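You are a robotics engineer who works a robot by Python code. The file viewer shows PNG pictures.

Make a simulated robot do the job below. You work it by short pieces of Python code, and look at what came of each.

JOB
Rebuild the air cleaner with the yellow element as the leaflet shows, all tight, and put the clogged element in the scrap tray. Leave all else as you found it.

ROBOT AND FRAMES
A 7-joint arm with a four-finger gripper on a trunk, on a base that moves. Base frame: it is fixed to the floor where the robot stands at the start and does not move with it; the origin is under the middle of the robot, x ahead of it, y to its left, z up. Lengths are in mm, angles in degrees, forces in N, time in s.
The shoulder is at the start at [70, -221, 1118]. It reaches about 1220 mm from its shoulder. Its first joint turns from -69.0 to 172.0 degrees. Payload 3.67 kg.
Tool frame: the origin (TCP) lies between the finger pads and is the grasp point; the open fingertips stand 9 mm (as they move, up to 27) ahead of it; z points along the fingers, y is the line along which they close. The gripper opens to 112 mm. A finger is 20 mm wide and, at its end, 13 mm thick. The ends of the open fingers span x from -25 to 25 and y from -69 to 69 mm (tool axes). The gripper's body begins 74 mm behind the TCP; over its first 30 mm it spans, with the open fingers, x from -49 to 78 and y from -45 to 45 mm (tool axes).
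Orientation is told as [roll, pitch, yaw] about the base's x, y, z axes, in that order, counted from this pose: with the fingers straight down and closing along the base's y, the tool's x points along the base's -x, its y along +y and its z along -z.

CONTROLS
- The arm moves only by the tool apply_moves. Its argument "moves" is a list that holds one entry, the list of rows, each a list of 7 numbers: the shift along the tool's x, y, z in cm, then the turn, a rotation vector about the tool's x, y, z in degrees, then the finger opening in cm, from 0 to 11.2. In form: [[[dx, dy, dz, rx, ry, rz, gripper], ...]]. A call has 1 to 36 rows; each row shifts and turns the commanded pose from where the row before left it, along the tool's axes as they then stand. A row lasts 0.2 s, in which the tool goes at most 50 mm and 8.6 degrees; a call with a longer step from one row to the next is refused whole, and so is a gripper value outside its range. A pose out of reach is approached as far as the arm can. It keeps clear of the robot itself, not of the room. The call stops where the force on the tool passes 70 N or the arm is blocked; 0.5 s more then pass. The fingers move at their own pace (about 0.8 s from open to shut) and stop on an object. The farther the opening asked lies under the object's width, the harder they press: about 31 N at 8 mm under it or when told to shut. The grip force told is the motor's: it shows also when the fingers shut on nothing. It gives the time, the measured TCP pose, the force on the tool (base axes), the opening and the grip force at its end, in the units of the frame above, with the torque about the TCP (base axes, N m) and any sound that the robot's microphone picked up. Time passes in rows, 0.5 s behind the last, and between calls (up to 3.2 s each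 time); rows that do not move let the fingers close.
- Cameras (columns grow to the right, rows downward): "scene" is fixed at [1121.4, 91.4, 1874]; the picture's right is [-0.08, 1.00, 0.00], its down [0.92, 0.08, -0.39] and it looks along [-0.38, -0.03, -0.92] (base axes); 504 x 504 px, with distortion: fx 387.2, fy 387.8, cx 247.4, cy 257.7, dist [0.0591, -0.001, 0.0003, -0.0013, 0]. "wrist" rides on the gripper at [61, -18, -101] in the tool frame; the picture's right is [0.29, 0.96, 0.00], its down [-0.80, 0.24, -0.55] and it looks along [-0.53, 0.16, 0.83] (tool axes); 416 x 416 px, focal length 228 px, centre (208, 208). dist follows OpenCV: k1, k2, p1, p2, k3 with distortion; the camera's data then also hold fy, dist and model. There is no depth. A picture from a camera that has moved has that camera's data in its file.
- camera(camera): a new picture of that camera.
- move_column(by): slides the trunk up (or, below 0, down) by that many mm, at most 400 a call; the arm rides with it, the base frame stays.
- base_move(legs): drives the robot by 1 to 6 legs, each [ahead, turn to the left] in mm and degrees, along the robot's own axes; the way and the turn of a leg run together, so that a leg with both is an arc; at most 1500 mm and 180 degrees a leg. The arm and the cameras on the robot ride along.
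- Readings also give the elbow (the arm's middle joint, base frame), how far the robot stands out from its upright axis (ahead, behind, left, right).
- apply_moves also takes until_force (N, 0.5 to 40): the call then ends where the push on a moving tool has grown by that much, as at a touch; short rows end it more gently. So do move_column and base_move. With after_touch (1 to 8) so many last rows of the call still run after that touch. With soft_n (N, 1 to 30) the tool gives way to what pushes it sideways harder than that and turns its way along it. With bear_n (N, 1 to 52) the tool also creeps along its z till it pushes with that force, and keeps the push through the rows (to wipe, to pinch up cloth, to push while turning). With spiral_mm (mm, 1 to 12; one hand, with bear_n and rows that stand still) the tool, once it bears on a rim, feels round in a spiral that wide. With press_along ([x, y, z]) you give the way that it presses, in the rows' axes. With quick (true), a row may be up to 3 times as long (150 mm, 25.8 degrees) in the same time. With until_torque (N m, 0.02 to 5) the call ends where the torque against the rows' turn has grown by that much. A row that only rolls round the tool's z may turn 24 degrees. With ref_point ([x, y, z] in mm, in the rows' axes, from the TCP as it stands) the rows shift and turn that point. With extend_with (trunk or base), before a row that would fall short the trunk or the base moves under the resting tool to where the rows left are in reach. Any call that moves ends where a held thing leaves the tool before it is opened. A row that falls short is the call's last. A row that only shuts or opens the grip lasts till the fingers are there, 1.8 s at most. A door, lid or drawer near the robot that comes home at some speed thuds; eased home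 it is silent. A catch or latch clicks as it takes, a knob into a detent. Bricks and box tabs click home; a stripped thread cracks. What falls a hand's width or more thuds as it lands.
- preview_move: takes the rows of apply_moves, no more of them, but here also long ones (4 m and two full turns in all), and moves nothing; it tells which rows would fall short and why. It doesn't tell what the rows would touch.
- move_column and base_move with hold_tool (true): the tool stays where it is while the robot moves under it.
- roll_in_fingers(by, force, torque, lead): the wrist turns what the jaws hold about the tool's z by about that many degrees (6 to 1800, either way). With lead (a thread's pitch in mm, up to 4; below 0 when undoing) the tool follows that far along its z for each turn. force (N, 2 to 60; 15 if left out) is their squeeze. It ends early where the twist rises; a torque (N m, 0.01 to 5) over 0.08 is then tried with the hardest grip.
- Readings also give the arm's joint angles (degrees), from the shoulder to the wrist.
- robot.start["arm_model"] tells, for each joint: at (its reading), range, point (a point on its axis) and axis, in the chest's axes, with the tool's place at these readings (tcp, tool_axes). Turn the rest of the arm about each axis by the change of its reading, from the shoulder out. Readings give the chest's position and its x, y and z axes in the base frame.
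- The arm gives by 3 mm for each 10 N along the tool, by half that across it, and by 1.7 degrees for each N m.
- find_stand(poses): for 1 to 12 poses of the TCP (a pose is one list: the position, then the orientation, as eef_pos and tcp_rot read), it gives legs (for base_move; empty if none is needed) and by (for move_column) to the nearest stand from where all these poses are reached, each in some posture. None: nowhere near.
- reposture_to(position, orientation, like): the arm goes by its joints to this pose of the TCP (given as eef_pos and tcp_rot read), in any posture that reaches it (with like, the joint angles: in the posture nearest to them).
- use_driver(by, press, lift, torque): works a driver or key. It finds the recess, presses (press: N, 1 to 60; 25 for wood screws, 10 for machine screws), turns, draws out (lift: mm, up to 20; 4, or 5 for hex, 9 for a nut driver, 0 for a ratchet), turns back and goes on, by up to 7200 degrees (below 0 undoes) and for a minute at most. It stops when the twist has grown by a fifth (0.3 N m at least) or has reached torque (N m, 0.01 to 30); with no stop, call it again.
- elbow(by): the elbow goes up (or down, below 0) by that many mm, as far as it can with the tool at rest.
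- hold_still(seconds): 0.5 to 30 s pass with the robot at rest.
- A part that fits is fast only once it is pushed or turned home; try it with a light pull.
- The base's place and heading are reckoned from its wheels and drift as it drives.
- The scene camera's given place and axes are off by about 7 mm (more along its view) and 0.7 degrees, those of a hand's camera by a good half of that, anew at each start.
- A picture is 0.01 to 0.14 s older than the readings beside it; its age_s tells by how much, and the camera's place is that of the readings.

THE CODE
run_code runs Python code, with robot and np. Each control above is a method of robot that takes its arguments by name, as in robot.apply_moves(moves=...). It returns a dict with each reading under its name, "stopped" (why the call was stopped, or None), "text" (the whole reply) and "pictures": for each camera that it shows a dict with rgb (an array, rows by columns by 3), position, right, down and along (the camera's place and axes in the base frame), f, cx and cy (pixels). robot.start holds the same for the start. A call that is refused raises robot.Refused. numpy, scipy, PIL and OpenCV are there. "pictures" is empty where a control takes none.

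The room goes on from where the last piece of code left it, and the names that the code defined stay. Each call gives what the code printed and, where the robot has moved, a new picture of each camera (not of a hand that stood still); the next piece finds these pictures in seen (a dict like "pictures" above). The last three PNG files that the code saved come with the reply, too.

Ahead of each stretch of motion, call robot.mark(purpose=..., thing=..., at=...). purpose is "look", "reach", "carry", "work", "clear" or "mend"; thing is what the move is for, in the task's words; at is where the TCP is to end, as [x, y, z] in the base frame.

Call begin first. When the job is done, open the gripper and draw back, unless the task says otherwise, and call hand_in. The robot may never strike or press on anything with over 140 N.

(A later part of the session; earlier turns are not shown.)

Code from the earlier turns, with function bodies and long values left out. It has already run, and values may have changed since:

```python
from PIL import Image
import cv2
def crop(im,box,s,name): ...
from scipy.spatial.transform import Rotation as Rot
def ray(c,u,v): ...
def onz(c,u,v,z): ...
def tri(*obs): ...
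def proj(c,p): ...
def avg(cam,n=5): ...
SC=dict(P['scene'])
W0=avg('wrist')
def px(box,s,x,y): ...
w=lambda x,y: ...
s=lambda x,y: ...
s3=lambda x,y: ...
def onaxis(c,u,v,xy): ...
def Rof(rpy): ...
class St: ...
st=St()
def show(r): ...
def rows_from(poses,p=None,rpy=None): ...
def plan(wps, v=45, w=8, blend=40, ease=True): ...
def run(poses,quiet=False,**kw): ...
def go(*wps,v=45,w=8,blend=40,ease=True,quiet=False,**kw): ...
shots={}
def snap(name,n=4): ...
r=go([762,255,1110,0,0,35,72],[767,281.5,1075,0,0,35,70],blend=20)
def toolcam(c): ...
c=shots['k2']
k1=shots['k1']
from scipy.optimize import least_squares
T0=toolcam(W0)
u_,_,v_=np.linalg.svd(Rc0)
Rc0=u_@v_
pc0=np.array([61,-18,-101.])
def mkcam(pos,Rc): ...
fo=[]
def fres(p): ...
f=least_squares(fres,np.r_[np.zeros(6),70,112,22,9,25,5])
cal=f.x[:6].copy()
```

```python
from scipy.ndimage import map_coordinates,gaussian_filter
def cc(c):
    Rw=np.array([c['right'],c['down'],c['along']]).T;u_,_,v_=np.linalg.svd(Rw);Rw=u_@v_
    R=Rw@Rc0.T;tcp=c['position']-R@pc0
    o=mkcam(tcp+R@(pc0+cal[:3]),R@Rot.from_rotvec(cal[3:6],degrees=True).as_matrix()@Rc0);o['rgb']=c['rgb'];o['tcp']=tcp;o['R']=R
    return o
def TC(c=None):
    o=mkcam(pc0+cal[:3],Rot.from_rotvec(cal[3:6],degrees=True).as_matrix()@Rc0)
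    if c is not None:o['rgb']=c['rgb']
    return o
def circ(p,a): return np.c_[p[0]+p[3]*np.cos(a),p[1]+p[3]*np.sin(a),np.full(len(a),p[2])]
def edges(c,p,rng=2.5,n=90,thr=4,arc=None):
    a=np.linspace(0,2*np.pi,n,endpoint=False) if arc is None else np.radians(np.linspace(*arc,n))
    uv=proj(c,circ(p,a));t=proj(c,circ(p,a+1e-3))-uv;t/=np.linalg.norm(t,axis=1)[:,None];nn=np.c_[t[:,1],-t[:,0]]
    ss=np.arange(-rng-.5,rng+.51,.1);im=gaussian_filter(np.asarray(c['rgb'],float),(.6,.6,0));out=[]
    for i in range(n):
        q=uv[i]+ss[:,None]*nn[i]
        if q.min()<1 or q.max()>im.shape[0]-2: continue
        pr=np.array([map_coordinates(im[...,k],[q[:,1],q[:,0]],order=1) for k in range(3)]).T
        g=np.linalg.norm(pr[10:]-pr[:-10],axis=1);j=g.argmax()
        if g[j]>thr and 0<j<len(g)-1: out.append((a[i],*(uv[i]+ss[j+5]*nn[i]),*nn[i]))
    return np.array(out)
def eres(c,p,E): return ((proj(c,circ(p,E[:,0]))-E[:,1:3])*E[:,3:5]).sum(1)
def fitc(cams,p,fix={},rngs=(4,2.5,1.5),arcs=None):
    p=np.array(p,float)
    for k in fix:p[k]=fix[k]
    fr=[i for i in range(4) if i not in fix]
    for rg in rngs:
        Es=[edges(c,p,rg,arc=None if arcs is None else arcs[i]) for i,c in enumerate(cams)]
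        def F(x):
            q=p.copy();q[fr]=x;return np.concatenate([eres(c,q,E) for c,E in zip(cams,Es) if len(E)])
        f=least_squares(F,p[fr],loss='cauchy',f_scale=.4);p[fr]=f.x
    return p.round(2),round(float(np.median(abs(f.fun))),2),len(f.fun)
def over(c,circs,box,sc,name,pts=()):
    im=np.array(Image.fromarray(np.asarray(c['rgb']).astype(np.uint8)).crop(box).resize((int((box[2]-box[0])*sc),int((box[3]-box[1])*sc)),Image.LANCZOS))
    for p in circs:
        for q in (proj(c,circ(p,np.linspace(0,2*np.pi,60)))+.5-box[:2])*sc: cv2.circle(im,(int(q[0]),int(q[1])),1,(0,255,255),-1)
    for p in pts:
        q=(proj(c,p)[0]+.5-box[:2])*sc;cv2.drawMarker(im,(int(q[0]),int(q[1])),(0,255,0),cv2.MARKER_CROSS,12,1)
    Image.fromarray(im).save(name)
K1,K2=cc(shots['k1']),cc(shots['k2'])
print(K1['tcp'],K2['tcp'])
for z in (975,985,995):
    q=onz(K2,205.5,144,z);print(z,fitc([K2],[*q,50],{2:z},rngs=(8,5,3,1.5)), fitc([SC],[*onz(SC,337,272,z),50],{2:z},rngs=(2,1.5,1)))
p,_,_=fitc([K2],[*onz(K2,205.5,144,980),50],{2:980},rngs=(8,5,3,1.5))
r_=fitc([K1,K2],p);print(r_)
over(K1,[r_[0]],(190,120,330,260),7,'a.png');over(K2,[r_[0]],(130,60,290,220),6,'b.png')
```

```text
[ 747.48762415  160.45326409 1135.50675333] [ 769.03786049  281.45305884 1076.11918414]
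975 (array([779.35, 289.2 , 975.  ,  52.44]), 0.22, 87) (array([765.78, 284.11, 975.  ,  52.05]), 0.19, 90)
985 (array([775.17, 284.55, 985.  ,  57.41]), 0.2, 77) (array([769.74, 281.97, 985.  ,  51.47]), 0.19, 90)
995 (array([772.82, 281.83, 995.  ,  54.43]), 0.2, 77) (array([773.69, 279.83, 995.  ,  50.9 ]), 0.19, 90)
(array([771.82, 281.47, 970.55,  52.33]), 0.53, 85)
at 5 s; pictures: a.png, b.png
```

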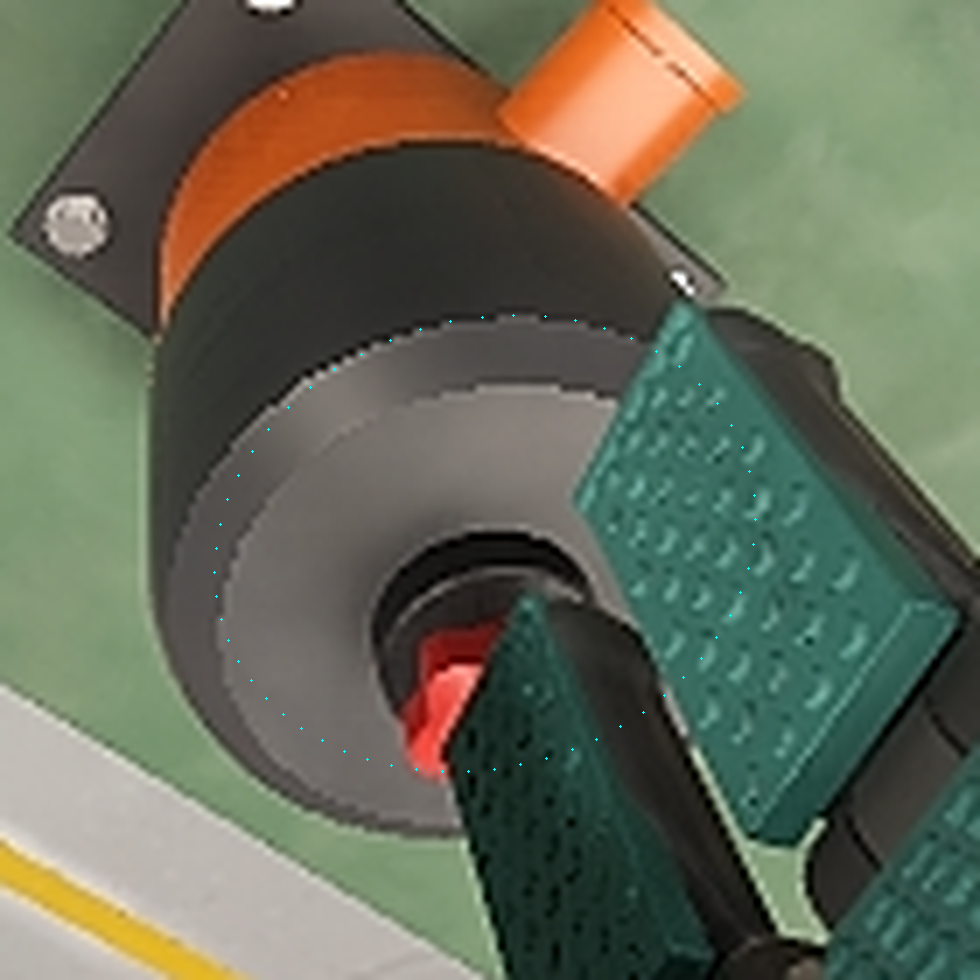

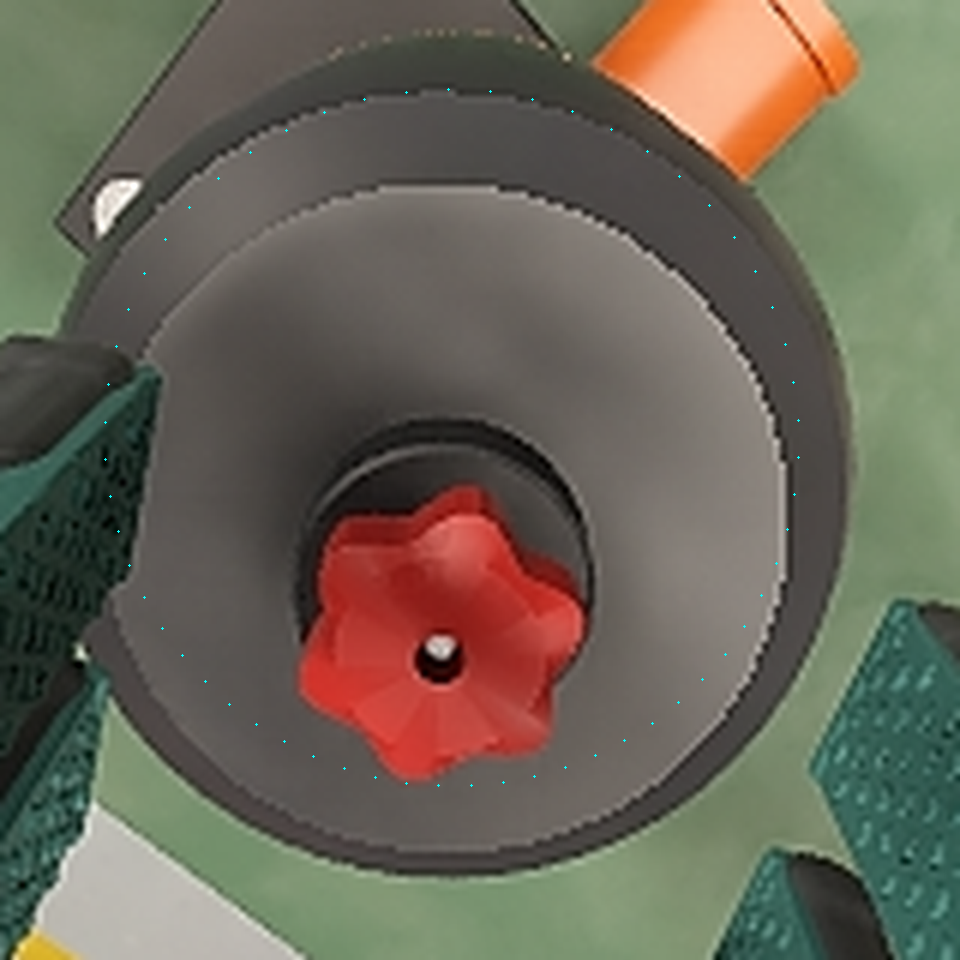

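```python
def fitpts(obs,p0,fix={}):
    # obs: list of (cam,[uv...])
    p=np.array(p0,float)
    for k in fix:p[k]=fix[k]
    fr=[i for i in range(4) if i not in fix]
    def F(x):
        q=p.copy();q[fr]=x
        return [np.linalg.norm(onz(c,*uv,q[2])[:2]-q[:2])-q[3] for c,L in obs for uv in L]
    f=least_squares(F,p[fr]);p[fr]=f.x;return p.round(2),np.round(f.fun,1)
A=lambda L:(K1,[px((190,120),7,*q) for q in L]);B=lambda L:(K2,[px((130,60),6,*q) for q in L])
p,e=fitpts([A([(530,385),(222,620),(300,762),(330,450)]),B([(440,184),(788,510),(450,852),(200,758),(180,318)])],[772,282,985,51]);print('top',p,e);top=fitc([K1,K2],p,rngs=(1.5,1));print(top)
p,e=fitpts([A([(530,315),(200,505),(330,372),(380,830)]),B([(450,90),(450,877),(200,200),(848,480)])],[772,282,975,62]);print('cham',p,e);print(fitc([K1,K2],p,rngs=(1.5,1)))
p,e=fitpts([A([(500,533),(372,630),(420,560),(580,570)]),B([(440,417),(545,460),(335,470)])],[772,282,985,22]);print('bossbase',p,e)
p,e=fitpts([A([(505,566),(385,635),(440,585)]),B([(445,442),(591,590),(305,560),(550,485)])],[772,282,995,22]);print('bosstop',p,e)
cx,cy=top[0][:2]
for nm,o in [('bosstop',[A([(505,566),(385,635),(440,585)]),B([(445,442),(591,590),(305,560),(550,485)])]),('rim',[A([(430,140),(200,265),(600,185),(300,170)]),B([(450,35),(340,52)])])]:
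    print(nm,fitpts(o,[cx,cy,950,40],{0:cx,1:cy}))
print('knob hole',onaxis(K2,*px((150,130),7,373,278),(cx,cy)),'stud',onaxis(K2,*px((150,130),7,373,260),(cx,cy)))
for q in [(410,112),(540,232),(490,388),(340,421),(210,305),(245,160)]:
    v=onz(K2,*px((150,130),7,*q),1016)[:2]-(cx,cy);print(v.round(1),np.linalg.norm(v).round(1),np.degrees(np.arctan2(v[1],v[0])).round())
```

```text
top [778.05 288.93 977.42  51.35] [ 0.3  0.5 -2.6 -0.4  0.4 -0.4  0.4  2.1 -0.3]
(array([778.51, 288.33, 978.15,  51.65]), 0.21, 156)
cham [777.84 290.02 969.09  61.58] [ 0.5  0.1 -0.3  0.2  1.   0.1 -1.  -0.6]
(array([778.47, 288.42, 970.8 ,  61.58]), 0.2, 144)
bossbase [778.33 287.99 979.58  21.56] [ 0.3  0.2 -0.4 -0.1  0.3 -0.1 -0.2]
bosstop [778.41 288.46 989.17  21.15] [-0.2  0.8 -0.5  0.3 -0.1 -0.5  0.2]
bosstop (array([778.51, 288.33, 989.32,  21.15]), array([-0.1,  0.7, -0.5,  0.3,  0. , -0.7,  0.3]))
rim (array([778.51, 288.33, 880.33,  65.49]), array([-0.2, -1.2,  0.8,  0.8, -0.4,  0.1]))
knob hole (array([ 778.8,  288.1, 1012.5]), np.float64(181.6)) stud (array([ 778.8,  288.1, 1007.5]), np.float64(186.1))
[-15.5 -13.4] 20.5 -139.0
[-18.3   5.6] 19.1 163.0
[-2.7 17.5] 17.7 99.0
[13.5 10.1] 16.9 37.0
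[ 15.4 -10.1] 18.4 -33.0
[  1.3 -20.2] 20.2 -86.0
at 5 s; pictures: none, as the robot has not moved
```

```python
for q in [(410,112),(540,232),(490,388),(340,421),(210,305),(245,160)]:
    v=onz(K2,*px((150,130),7,*q),1009)[:2]-(cx,cy);print(np.linalg.norm(v).round(1),np.degrees(np.arctan2(v[1],v[0])).round()%60,end='; ')
st.p=st.p+[1.3,.7,.6]
AX=np.array([778.0,288.8])
robot.mark(purpose='reach',thing='red knob',at=[778,289,1021])
r=go([*AX,1048,0,0,37,56],[*AX,1021,0,0,37,50],v=25,blend=12)
c=snap('k3');K3=cc(c);print(K3['tcp'])
over(K3,[top[0],[cx,cy,989.3,21.2]],(110,90,310,290),5,'a.png',pts=[[cx,cy,1012.5]])
```

```text
18.2 40.0; 18.9 34.0; 20.7 32.0; 20.7 39.0; 19.9 36.0; 18.9 41.0; {'stopped': None, 'time': 6.7, 'eef_pos': [777.1, 289.4, 1019.9], 'tcp_rot': [0.0, 0.0, 36.8], 'wrist_force': [0.3, -0.3, -0.3], 'ft_torque': [-0.01, 0.01, -0.02], 'opening': 51.9, 'grasp_force': 0.1, 'joint angles': [128.0, -16.6, 42.4, 65.4, -25.7, -67.0, 13.3]}
    ["joints allow a turn about the tool's z of: [10.0, -200.0]"]
[ 777.86808568  288.65666029 1018.67825065]
at 7 s; pictures: scene, wrist, a.png
```

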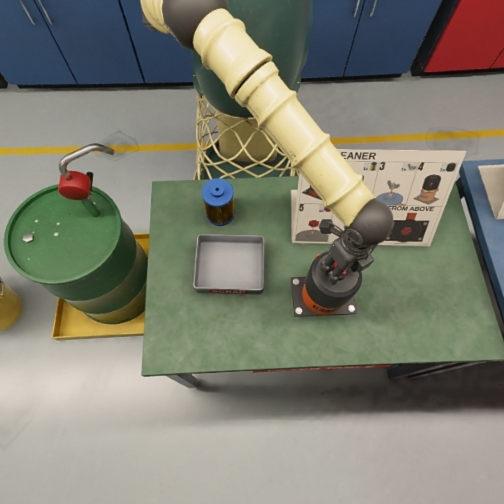

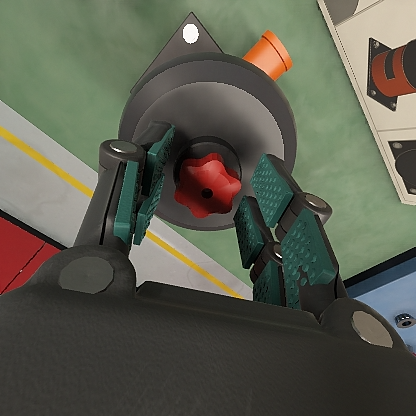

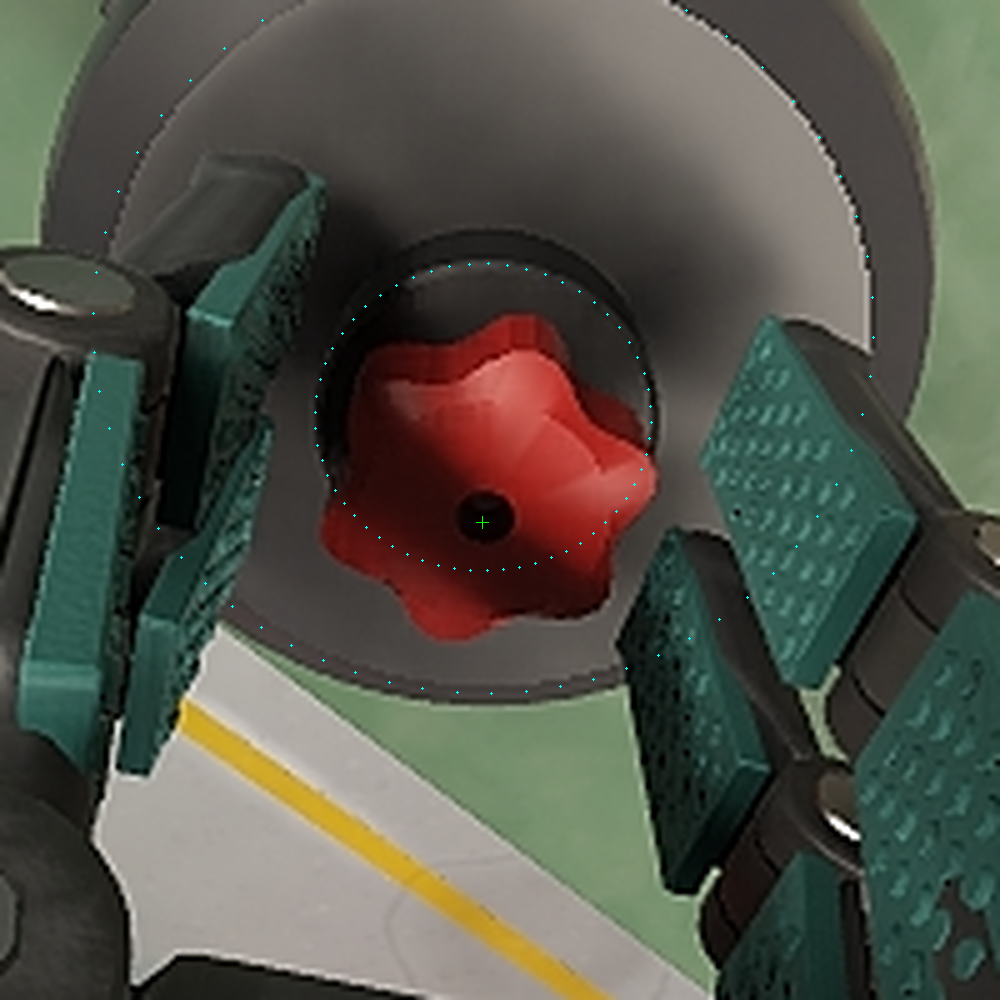

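```python
print(fitc([K3],top[0],{3:51.65},rngs=(2,1)),K3['tcp'])
def grip(g,n=2,quiet=False,**kw): return run([np.r_[st.p,st.rpy,g]]*n,quiet=quiet,**kw)
def turnposes(by,dz=0,step=24,g=None,p=None,rpy=None):
    p=st.p if p is None else p;rpy=st.rpy if rpy is None else rpy;g=st.g if g is None else g
    n=int(np.ceil(abs(by)/step-1e-6))
    return [np.r_[p+[0,0,dz*(i+1)/n],rpy+[0,0,by*(i+1)/n],g] for i in range(n)]
robot.mark(purpose='work',thing='red knob',at=[778,289,1021])
r=grip(25,3)
c=snap('k4');crop(c['rgb'],(110,90,310,290),5,'a.png')
```

```text
(array([778.41, 289.  , 975.68,  51.65]), 0.22, 70) [ 777.86808568  288.65666029 1018.67825065]
{'stopped': None, 'time': 7.9, 'eef_pos': [777.4, 289.2, 1020.6], 'tcp_rot': [0.0, 0.1, 37.1], 'wrist_force': [0.2, -0.5, 2.5], 'ft_torque': [0.05, -0.02, 0.0], 'opening': 33.5, 'grasp_force': 25.6, 'joint angles': [127.9, -16.6, 42.5, 65.3, -25.8, -67.2, 12.9]}
    ['mean force: [-0.04, -0.27, 1.25]', "joints allow a turn about the tool's z of: [10.0, -200.0]"]
at 8 s; pictures: scene, wrist, a.png
```

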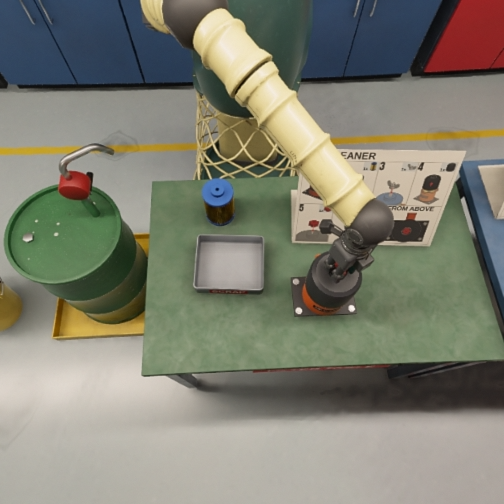

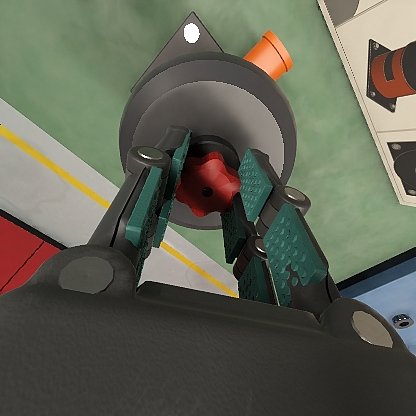

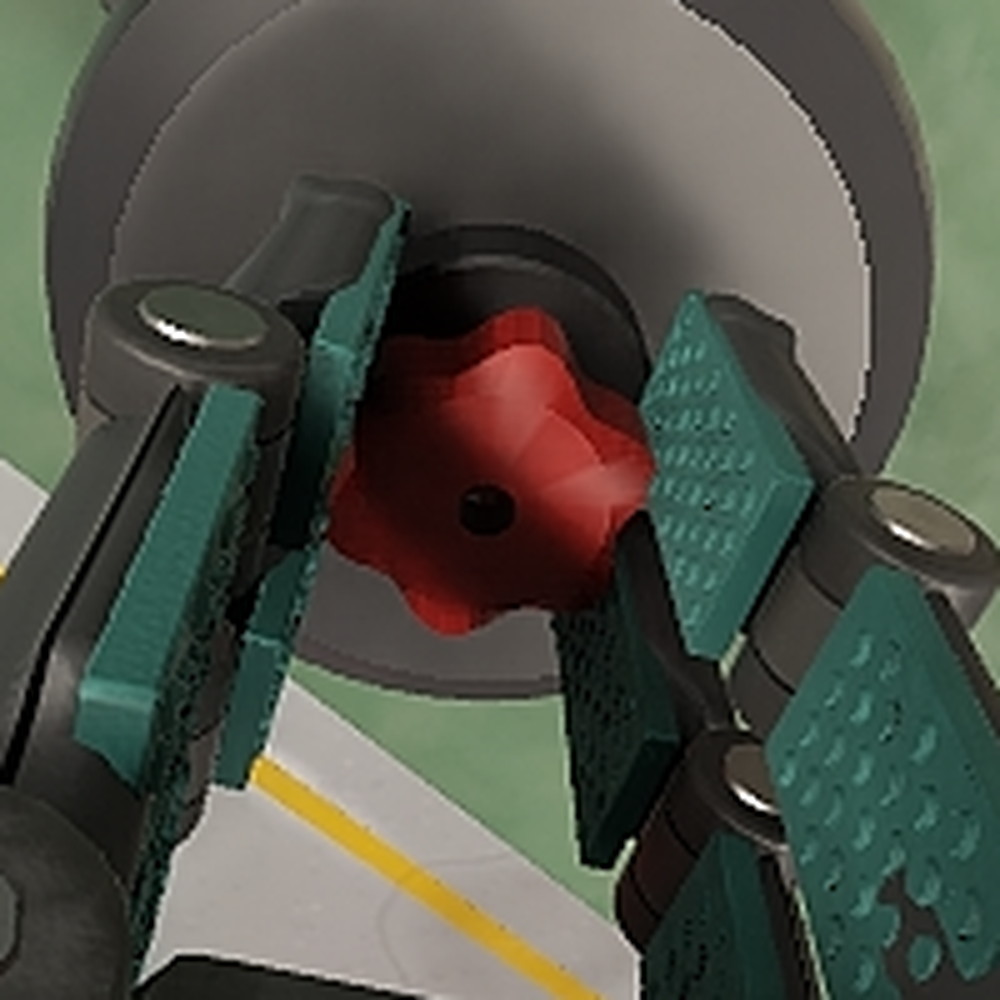

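```python
st.g=22
ps=[np.r_[st.p+[0,0,0.6*a/180],0,0,37+a,22] for a in (4,10,20,36,60,84,108,132,156,174,180)]
print(robot.preview_move(moves=[rows_from(ps)])['text'])
r=run(ps,until_torque=2.0)
c=snap('k5');K5=cc(c);crop(c['rgb'],(110,90,310,290),5,'a.png')
K4=cc(shots['k4'])
print(fitc([K4],top[0],{3:51.65},rngs=(3,2,1)),K4['tcp'])
print(fitc([K5],top[0],{3:51.65},rngs=(4,2,1)),K5['tcp'])
```

```text
every row is in reach
{'stopped': None, 'time': 10.5, 'eef_pos': [777.7, 289.5, 1021.1], 'tcp_rot': [0.1, 0.3, -143.0], 'wrist_force': [3.5, 0.8, 4.0], 'ft_torque': [0.05, -0.21, -0.04], 'opening': 33.5, 'grasp_force': 24.9, 'joint angles': [113.0, -6.4, 69.5, 65.6, -59.5, -79.9, -151.9]}
    ["joints allow a turn about the tool's z of: [200.0, -20.0]"]
(array([778.25, 289.57, 977.98,  51.65]), 0.2, 69) [ 777.96131845  289.32145903 1022.09873665]
(array([777.93, 289.76, 976.57,  51.65]), 0.19, 64) [ 778.02728833  289.91579698 1021.20773212]
at 10 s; pictures: scene, wrist, a.png
```

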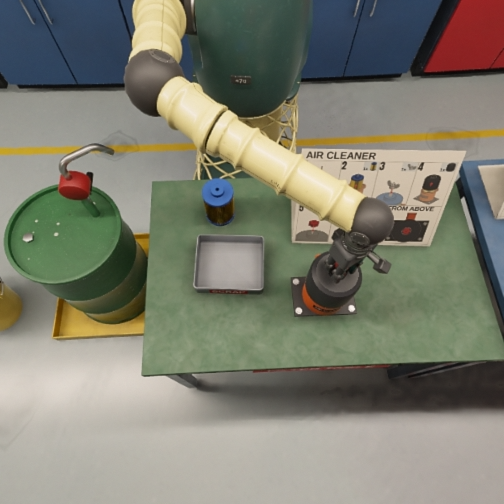

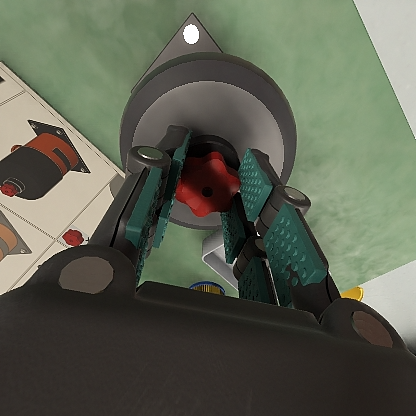

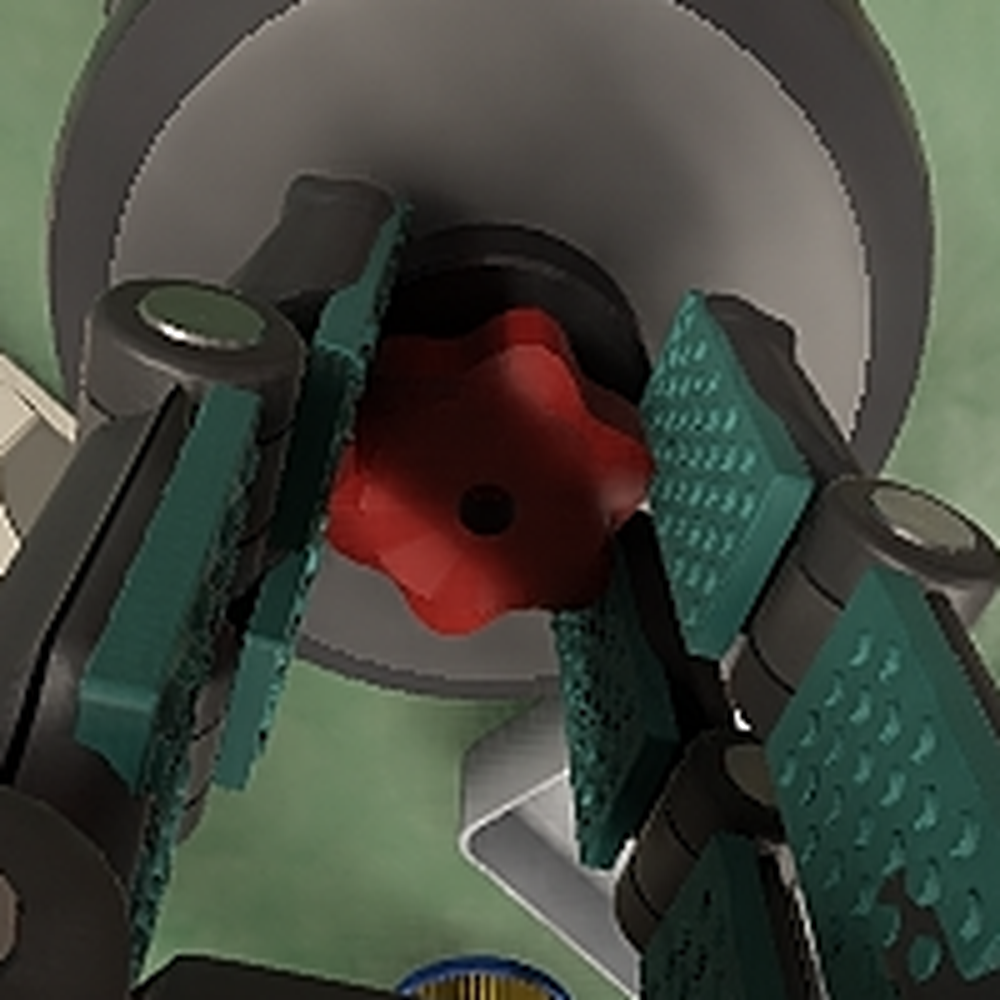

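```python
def angs(by,step=24):
    # eased cumulative angles
    a=abs(by);n=int(np.ceil(a/step-1e-6))+1;sp=np.ones(n);sp[0]=sp[-1]=.5
    return np.sign(by)*np.cumsum(sp)/sp.sum()*a
def brief(r,tag=''): print(tag,r['stopped'],r['eef_pos'],r['tcp_rot'],'F',r['wrist_force'],r.get('mean force'),'T',r['ft_torque'],'o',r['opening'],r['grasp_force'],[l for l in r['text'].split('\n') if 'sound' in l or 'heard' in l])
def back(to_yaw,z,gopen,gshut):
    y0=st.rpy[2];by=to_yaw-y0;z0=st.p[2]
    ps=[np.r_[AX,z0,0,0,y0,gopen]]+[np.r_[AX,z0+(z-z0)*a/by,0,0,y0+a,gopen] for a in angs(by)]+[np.r_[AX,z,0,0,to_yaw,gshut]]
    return ps
def stroke(y0,by,z0,dz,g): return [np.r_[AX,z0+dz*a/by,0,0,y0+a,g] for a in angs(by)]
zk=1021.8
ps=back(-83,zk,48,24)
print(robot.preview_move(moves=[rows_from(ps)])['text'])
r=run(ps);
c=snap('k6');K6=cc(c);print(fitc([K6],top[0],{3:51.65},rngs=(4,2,1))[0][:3]-K6['tcp'])
r=run(stroke(-83,240,zk,2.8,24))
c=snap('k7');K7=cc(c);print(fitc([K7],top[0],{3:51.65},rngs=(4,2,1))[0][:3]-K7['tcp'])
crop(K6['rgb'],(110,90,310,290),4,'a.png');crop(K7['rgb'],(110,90,310,290),4,'b.png')
```

```text
every row is in reach
{'stopped': None, 'time': 15.6, 'eef_pos': [777.7, 290.1, 1020.8], 'tcp_rot': [0.0, 0.0, -83.0], 'wrist_force': [-0.2, 0.4, -0.4], 'ft_torque': [0.01, 0.01, 0.02], 'opening': 33.5, 'grasp_force': 27.7, 'joint angles': [128.2, -16.9, 41.9, 65.3, -25.2, -66.8, 132.8]}
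    ["joints allow a turn about the tool's z of: [10.0, -320.0]"]
[ 3.57550251e-02 -5.07049743e-01 -4.41488774e+01]
{'stopped': None, 'time': 18.3, 'eef_pos': [777.7, 289.5, 1021.3], 'tcp_rot': [-0.1, 0.0, 156.8], 'wrist_force': [1.9, -0.7, -3.1], 'ft_torque': [-0.01, -0.05, -0.06], 'opening': 33.5, 'grasp_force': 27.9, 'joint angles': [109.2, -5.2, 75.6, 65.6, -65.8, -83.8, -89.9]}
    ["joints allow a turn about the tool's z of: [250.0, -80.0]"]
[ -0.47746312   0.21347636 -44.98388874]
at 18 s; pictures: scene, wrist, a.png, b.png
```

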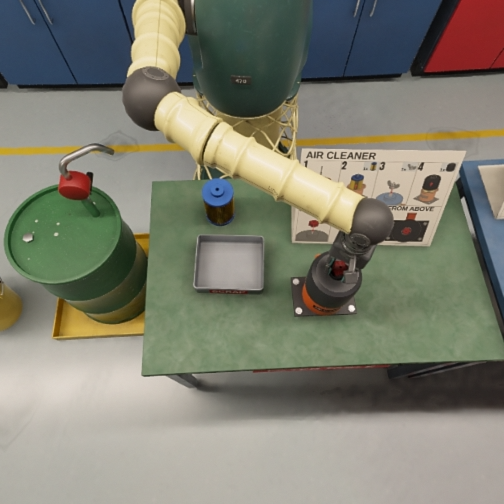

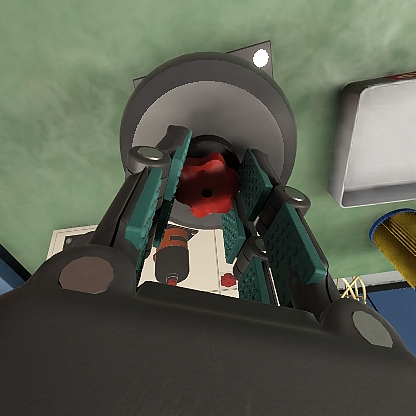

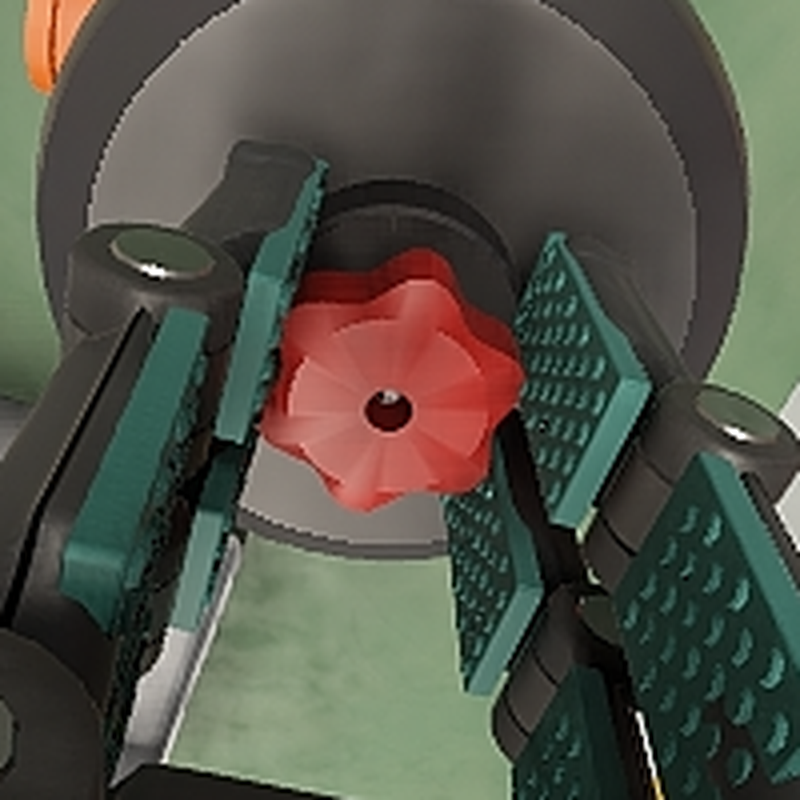

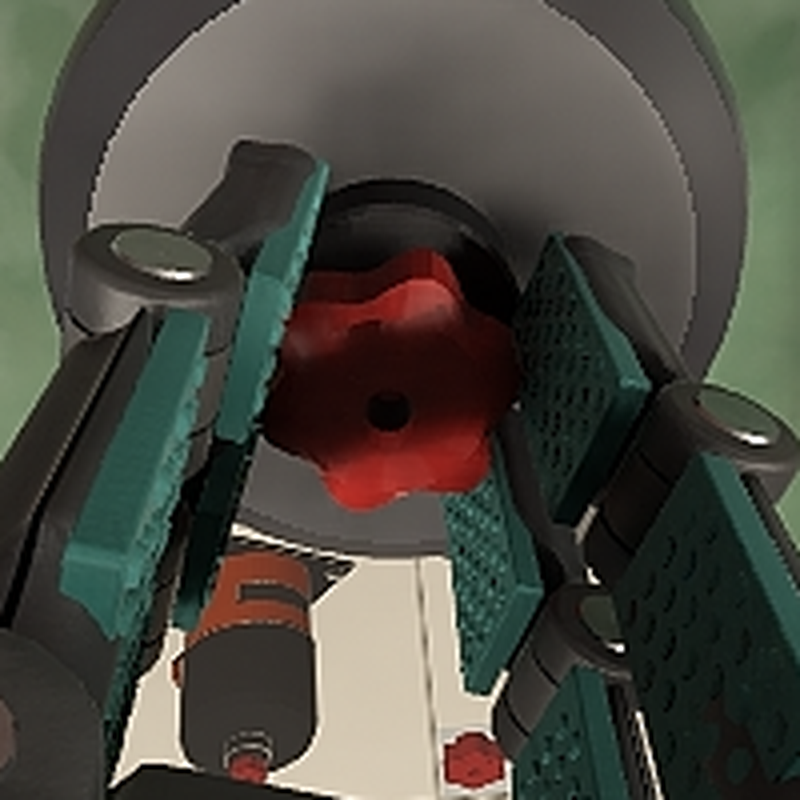

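```python
def relcov(name):
    K=cc(snap(name,2));return (fitc([K],[*AX,977,51.65],{3:51.65},rngs=(4,2,1))[0][:3]-K['tcp']).round(2)
kturn=420
for i in range(4):
    zk=1021.2+kturn/360*1.25
    r=run(back(-83,zk,47,24),quiet=True);a=relcov('ka');brief(r,'grip')
    r=run(stroke(-83,300,zk,1.04+3,24),quiet=True);b=relcov('kb');kturn+=300;brief(r,kturn);print(a,b,a[2]-b[2])
    if r['stopped'] or a[2]-b[2]>2.0 or r['wrist_force'][2]>-1.2: break
crop(shots['ka']['rgb'],(110,90,310,290),4,'a.png');crop(shots['kb']['rgb'],(110,90,310,290),4,'b.png')
```

```text
grip None [777.4, 289.7, 1021.2] [-0.2, 0.1, -83.1] F [1.4, 1.4, 0.8] None T [-0.01, -0.05, -0.06] o 33.5 27.6 []
720 None [777.7, 290.3, 1022.5] [0.0, 0.1, -143.0] F [1.5, 0.5, -8.5] None T [-0.01, -0.02, 0.0] o 33.5 27.4 []
[ -0.1   -0.05 -44.93] [ 1.000e-02 -3.000e-02 -4.559e+01] 0.6600000000000037
grip None [777.7, 290.7, 1022.9] [-0.1, 0.2, -83.0] F [0.1, -0.4, 0.5] None T [0.04, 0.01, 0.02] o 33.5 27.5 []
1020 None [777.5, 288.8, 1023.2] [-0.1, 0.3, -143.0] F [0.1, 1.3, -6.5] None T [0.0, -0.04, -0.05] o 33.5 28.2 []
[ 4.000e-02 -3.700e-01 -4.621e+01] [ -0.21  -0.2  -46.97] 0.759999999999998
grip None [777.2, 288.4, 1023.4] [0.0, 0.0, -83.1] F [3.2, 0.0, 0.1] None T [-0.01, -0.03, -0.04] o 33.5 28.1 []
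1320 None [778.0, 289.3, 1025.9] [0.0, 0.0, -143.0] F [1.8, -0.4, -8.3] None T [0.05, -0.02, -0.06] o 33.5 28.3 []
[  0.17   0.25 -46.97] [  0.26   0.14 -47.95] 0.980000000000004
grip None [778.3, 289.1, 1025.6] [0.0, 0.0, -83.3] F [0.3, 0.5, 0.4] None T [-0.02, 0.03, -0.04] o 33.5 27.6 []
1620 None [777.9, 289.2, 1028.6] [-0.1, 0.0, -142.9] F [0.1, -0.9, 0.4] None T [0.02, 0.01, 0.04] o 33.5 27.6 []
[-3.000e-02  3.900e-01 -4.789e+01] [  0.37   0.42 -51.96] 4.07
at 51 s; pictures: scene, wrist, a.png, b.png
```

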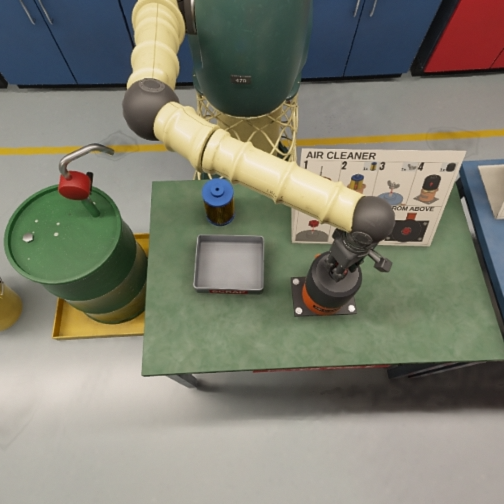

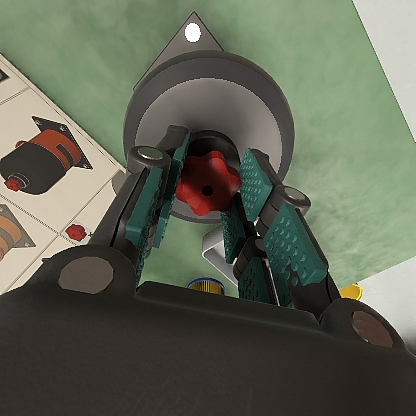

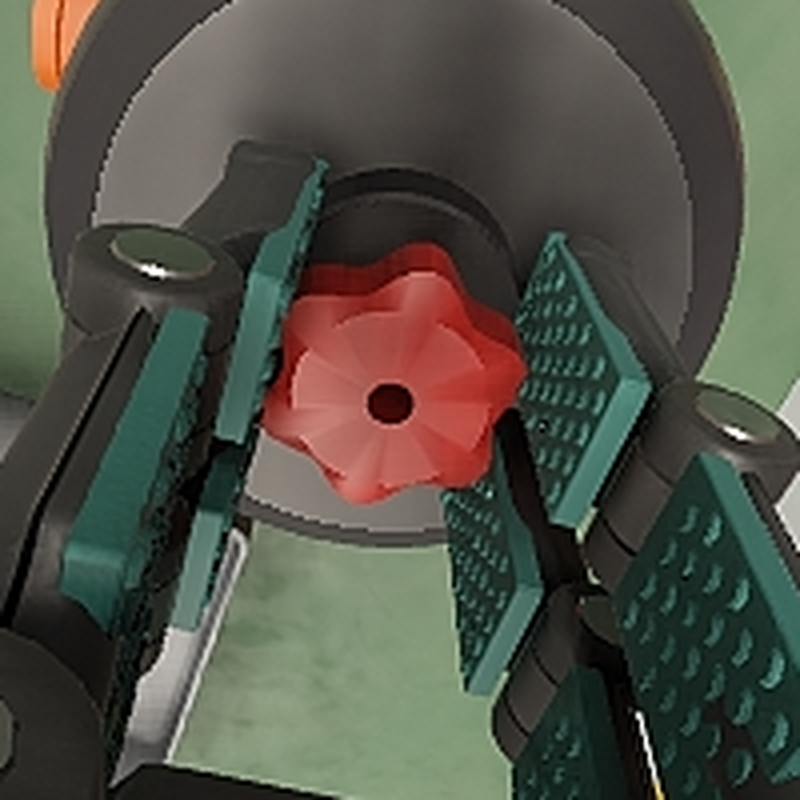

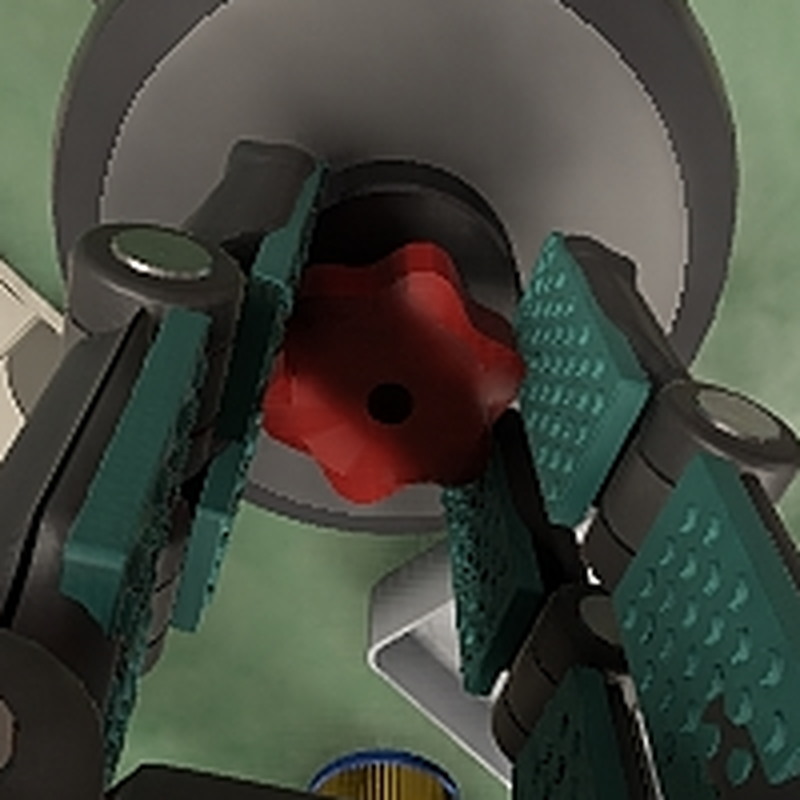

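```python
st.p=st.p+[-0.3,0.5,-1.0]; AX=np.array([777.8,289.4])
KN=np.array([925,135.])
robot.mark(purpose='carry',thing='red knob',at=[*KN,811])
r=go([*AX,1078,0,0,212,24],[*KN,1010,0,0,165,24],[*KN,828,0,0,130,24],blend=[22,70])
c=snap('k8');K8=cc(c);print(K8['tcp']);crop(c['rgb'],(0,0,416,416),2.5,'a.png')
```

```text
{'stopped': None, 'time': 53.8, 'eef_pos': [923.8, 134.6, 831.0], 'tcp_rot': [0.1, 0.1, 130.3], 'wrist_force': [0.4, -0.6, -0.8], 'ft_torque': [0.01, 0.04, 0.0], 'opening': 33.5, 'grasp_force': 27.7, 'joint angles': [95.4, 0.8, 68.1, 53.0, -72.3, -76.2, -81.4]}
    ["joints allow a turn about the tool's z of: [260.0, -90.0]"]
[924.96757446 134.95300742 830.52241805]
at 54 s; pictures: scene, wrist, a.png
```

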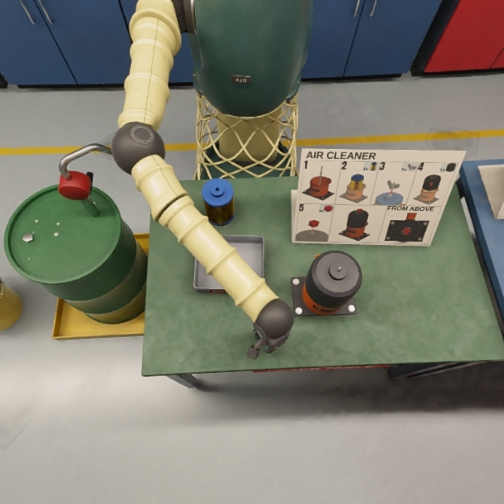

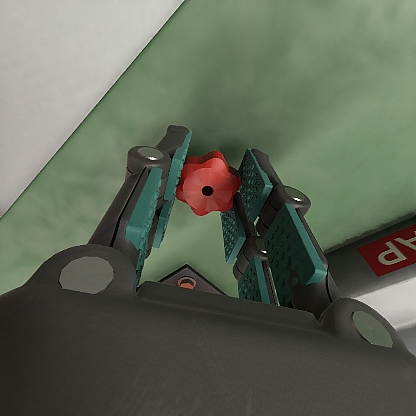

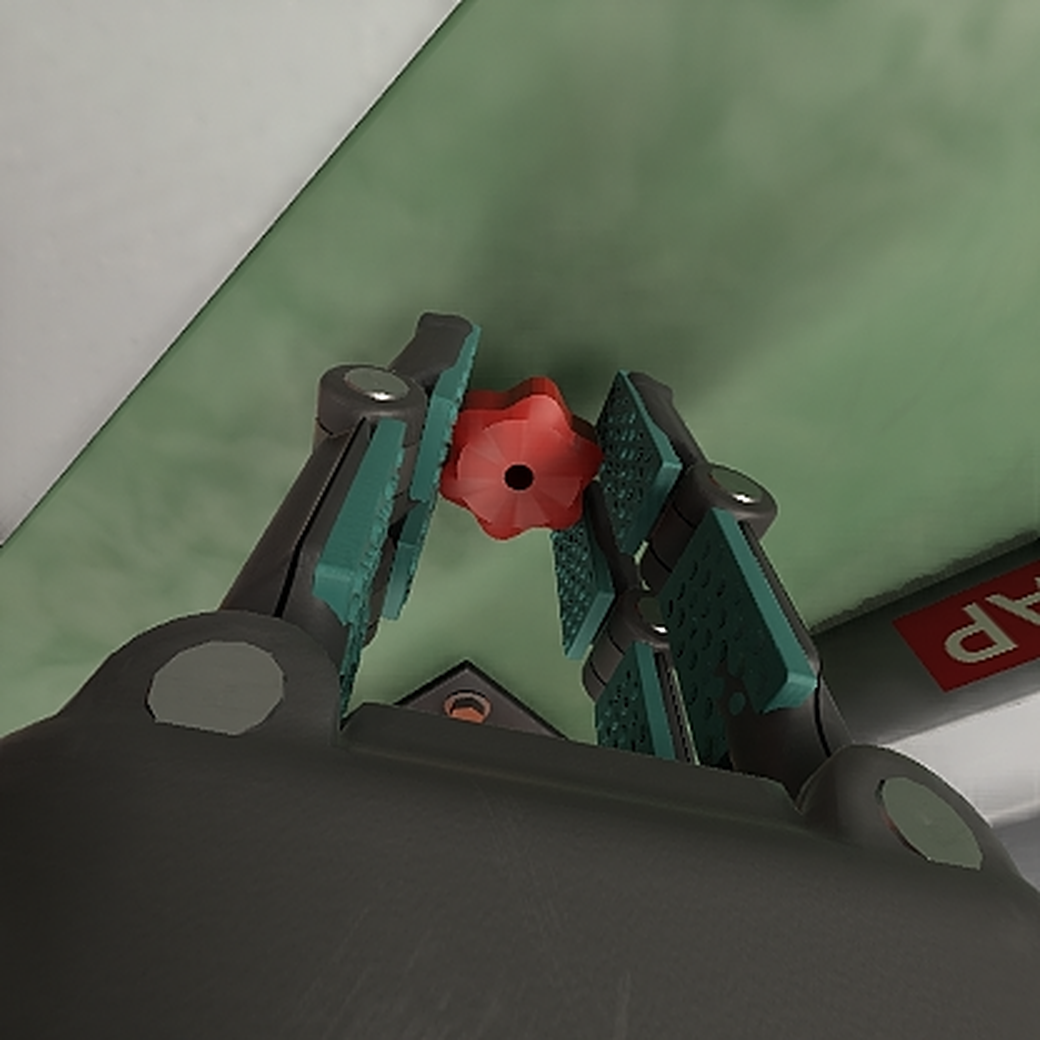

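```python
def down(z,F=3,step=3,**kw):
    n=int(np.ceil(abs(z-st.p[2])/step));p0=st.p.copy()
    ps=[np.r_[p0[:2],p0[2]+(z-p0[2])*(i+1)/n,st.rpy,st.g] for i in range(n)]
    r=run(ps,until_force=F,**kw)
    if r['stopped']: st.p[2]=r['eef_pos'][2]
    return r
r=down(802,3)
print(r['text'])
K9=cc(snap('k9'));print(K9['tcp'])
```

```text
{'stopped': "stopped in row 9: the force on the tool changed by as much as was asked; the commanded pose now lies on the row's line, as far along as the tool got", 'time': 56.0, 'eef_pos': [924.4, 134.0, 809.6], 'tcp_rot': [0.0, 0.1, 130.4], 'wrist_force': [-0.1, -0.6, 0.7], 'ft_torque': [-0.02, 0.01, -0.03], 'opening': 33.5, 'grasp_force': 28.1, 'joint angles': [94.3, 0.4, 66.9, 52.3, -72.1, -74.8, -81.8]}
    ["joints allow a turn about the tool's z of: [260.0, -90.0]", "stopped in row 9: the force on the tool changed by as much as was asked; the commanded pose now lies on the row's line, as far along as the tool got"]
time: 56.0
eef_pos: [924.4, 134.0, 809.6]
tcp_rot: [0.0, 0.1, 130.4]
wrist_force: [-0.1, -0.6, 0.7]
ft_torque: [-0.02, 0.01, -0.03]
opening: 33.5
grasp_force: 28.1
joint angles: [94.3, 0.4, 66.9, 52.3, -72.1, -74.8, -81.8]
elbow: [592.5, -191.7, 1144.2]
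joints allow a turn about the tool's z of: [260.0, -90.0]
trunk travel left (down, up): [-569.0, 271.0]
robot x, y, heading: [-1.5, -1.7, -0.0]
stands out: [1002.0, 280.0, 300.0, 300.0]
chest position: [0.5, -0.4, 1121.0]
chest axes: [[1.0, 0.0, -0.0001], [0.0, 1.0, 0.0002], [0.0001, -0.0002, 1.0]]
stopped in row 9: the force on the tool changed by as much as was asked; the commanded pose now lies on the row's line, as far along as the tool got
[925.31956109 135.57522273 809.52839248]
at 56 s; pictures: scene, wrist
```

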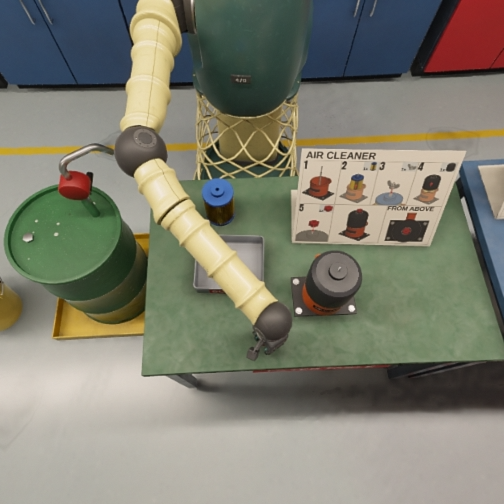

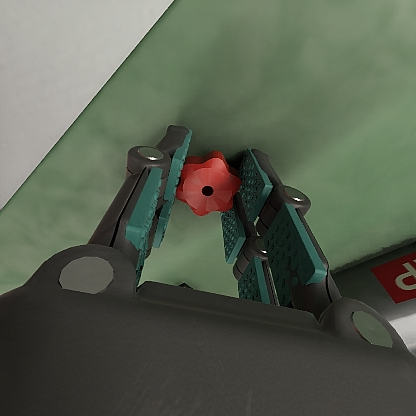

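```python
KNz=809.6;KNyaw=130
robot.mark(purpose='clear',thing='red knob',at=[*KN,850])
r=grip(54,1,quiet=True);snap('k10')
robot.mark(purpose='reach',thing='cover',at=[*AX,1005])
r=go([*KN,1055,0,0,100,60],[*AX,1075,0,0,48,60],[*AX,1035,0,0,40,60],blend=[90,25])
c=snap('c1');C1=cc(c);print(C1['tcp'],fitc([C1],[*AX,977,51.65],{3:51.65},rngs=(4,2,1)))
crop(c['rgb'],(110,70,310,270),5,'a.png');crop(shots['k10']['rgb'],(110,90,310,290),4,'b.png')
```

```text
{'stopped': None, 'time': 60.1, 'eef_pos': [777.1, 288.8, 1034.9], 'tcp_rot': [-0.2, 0.2, 40.0], 'wrist_force': [-0.4, 0.4, 0.8], 'ft_torque': [0.01, 0.02, -0.02], 'opening': 59.4, 'grasp_force': 0.0, 'joint angles': [116.0, -7.6, 65.6, 64.8, -54.3, -78.8, 23.1]}
    ["joints allow a turn about the tool's z of: [160.0, -200.0]"]
[ 779.32111635  288.86699746 1035.96615159] (array([779.29, 289.29, 978.02,  51.65]), 0.21, 74)
at 60 s; pictures: scene, wrist, a.png, b.png
```

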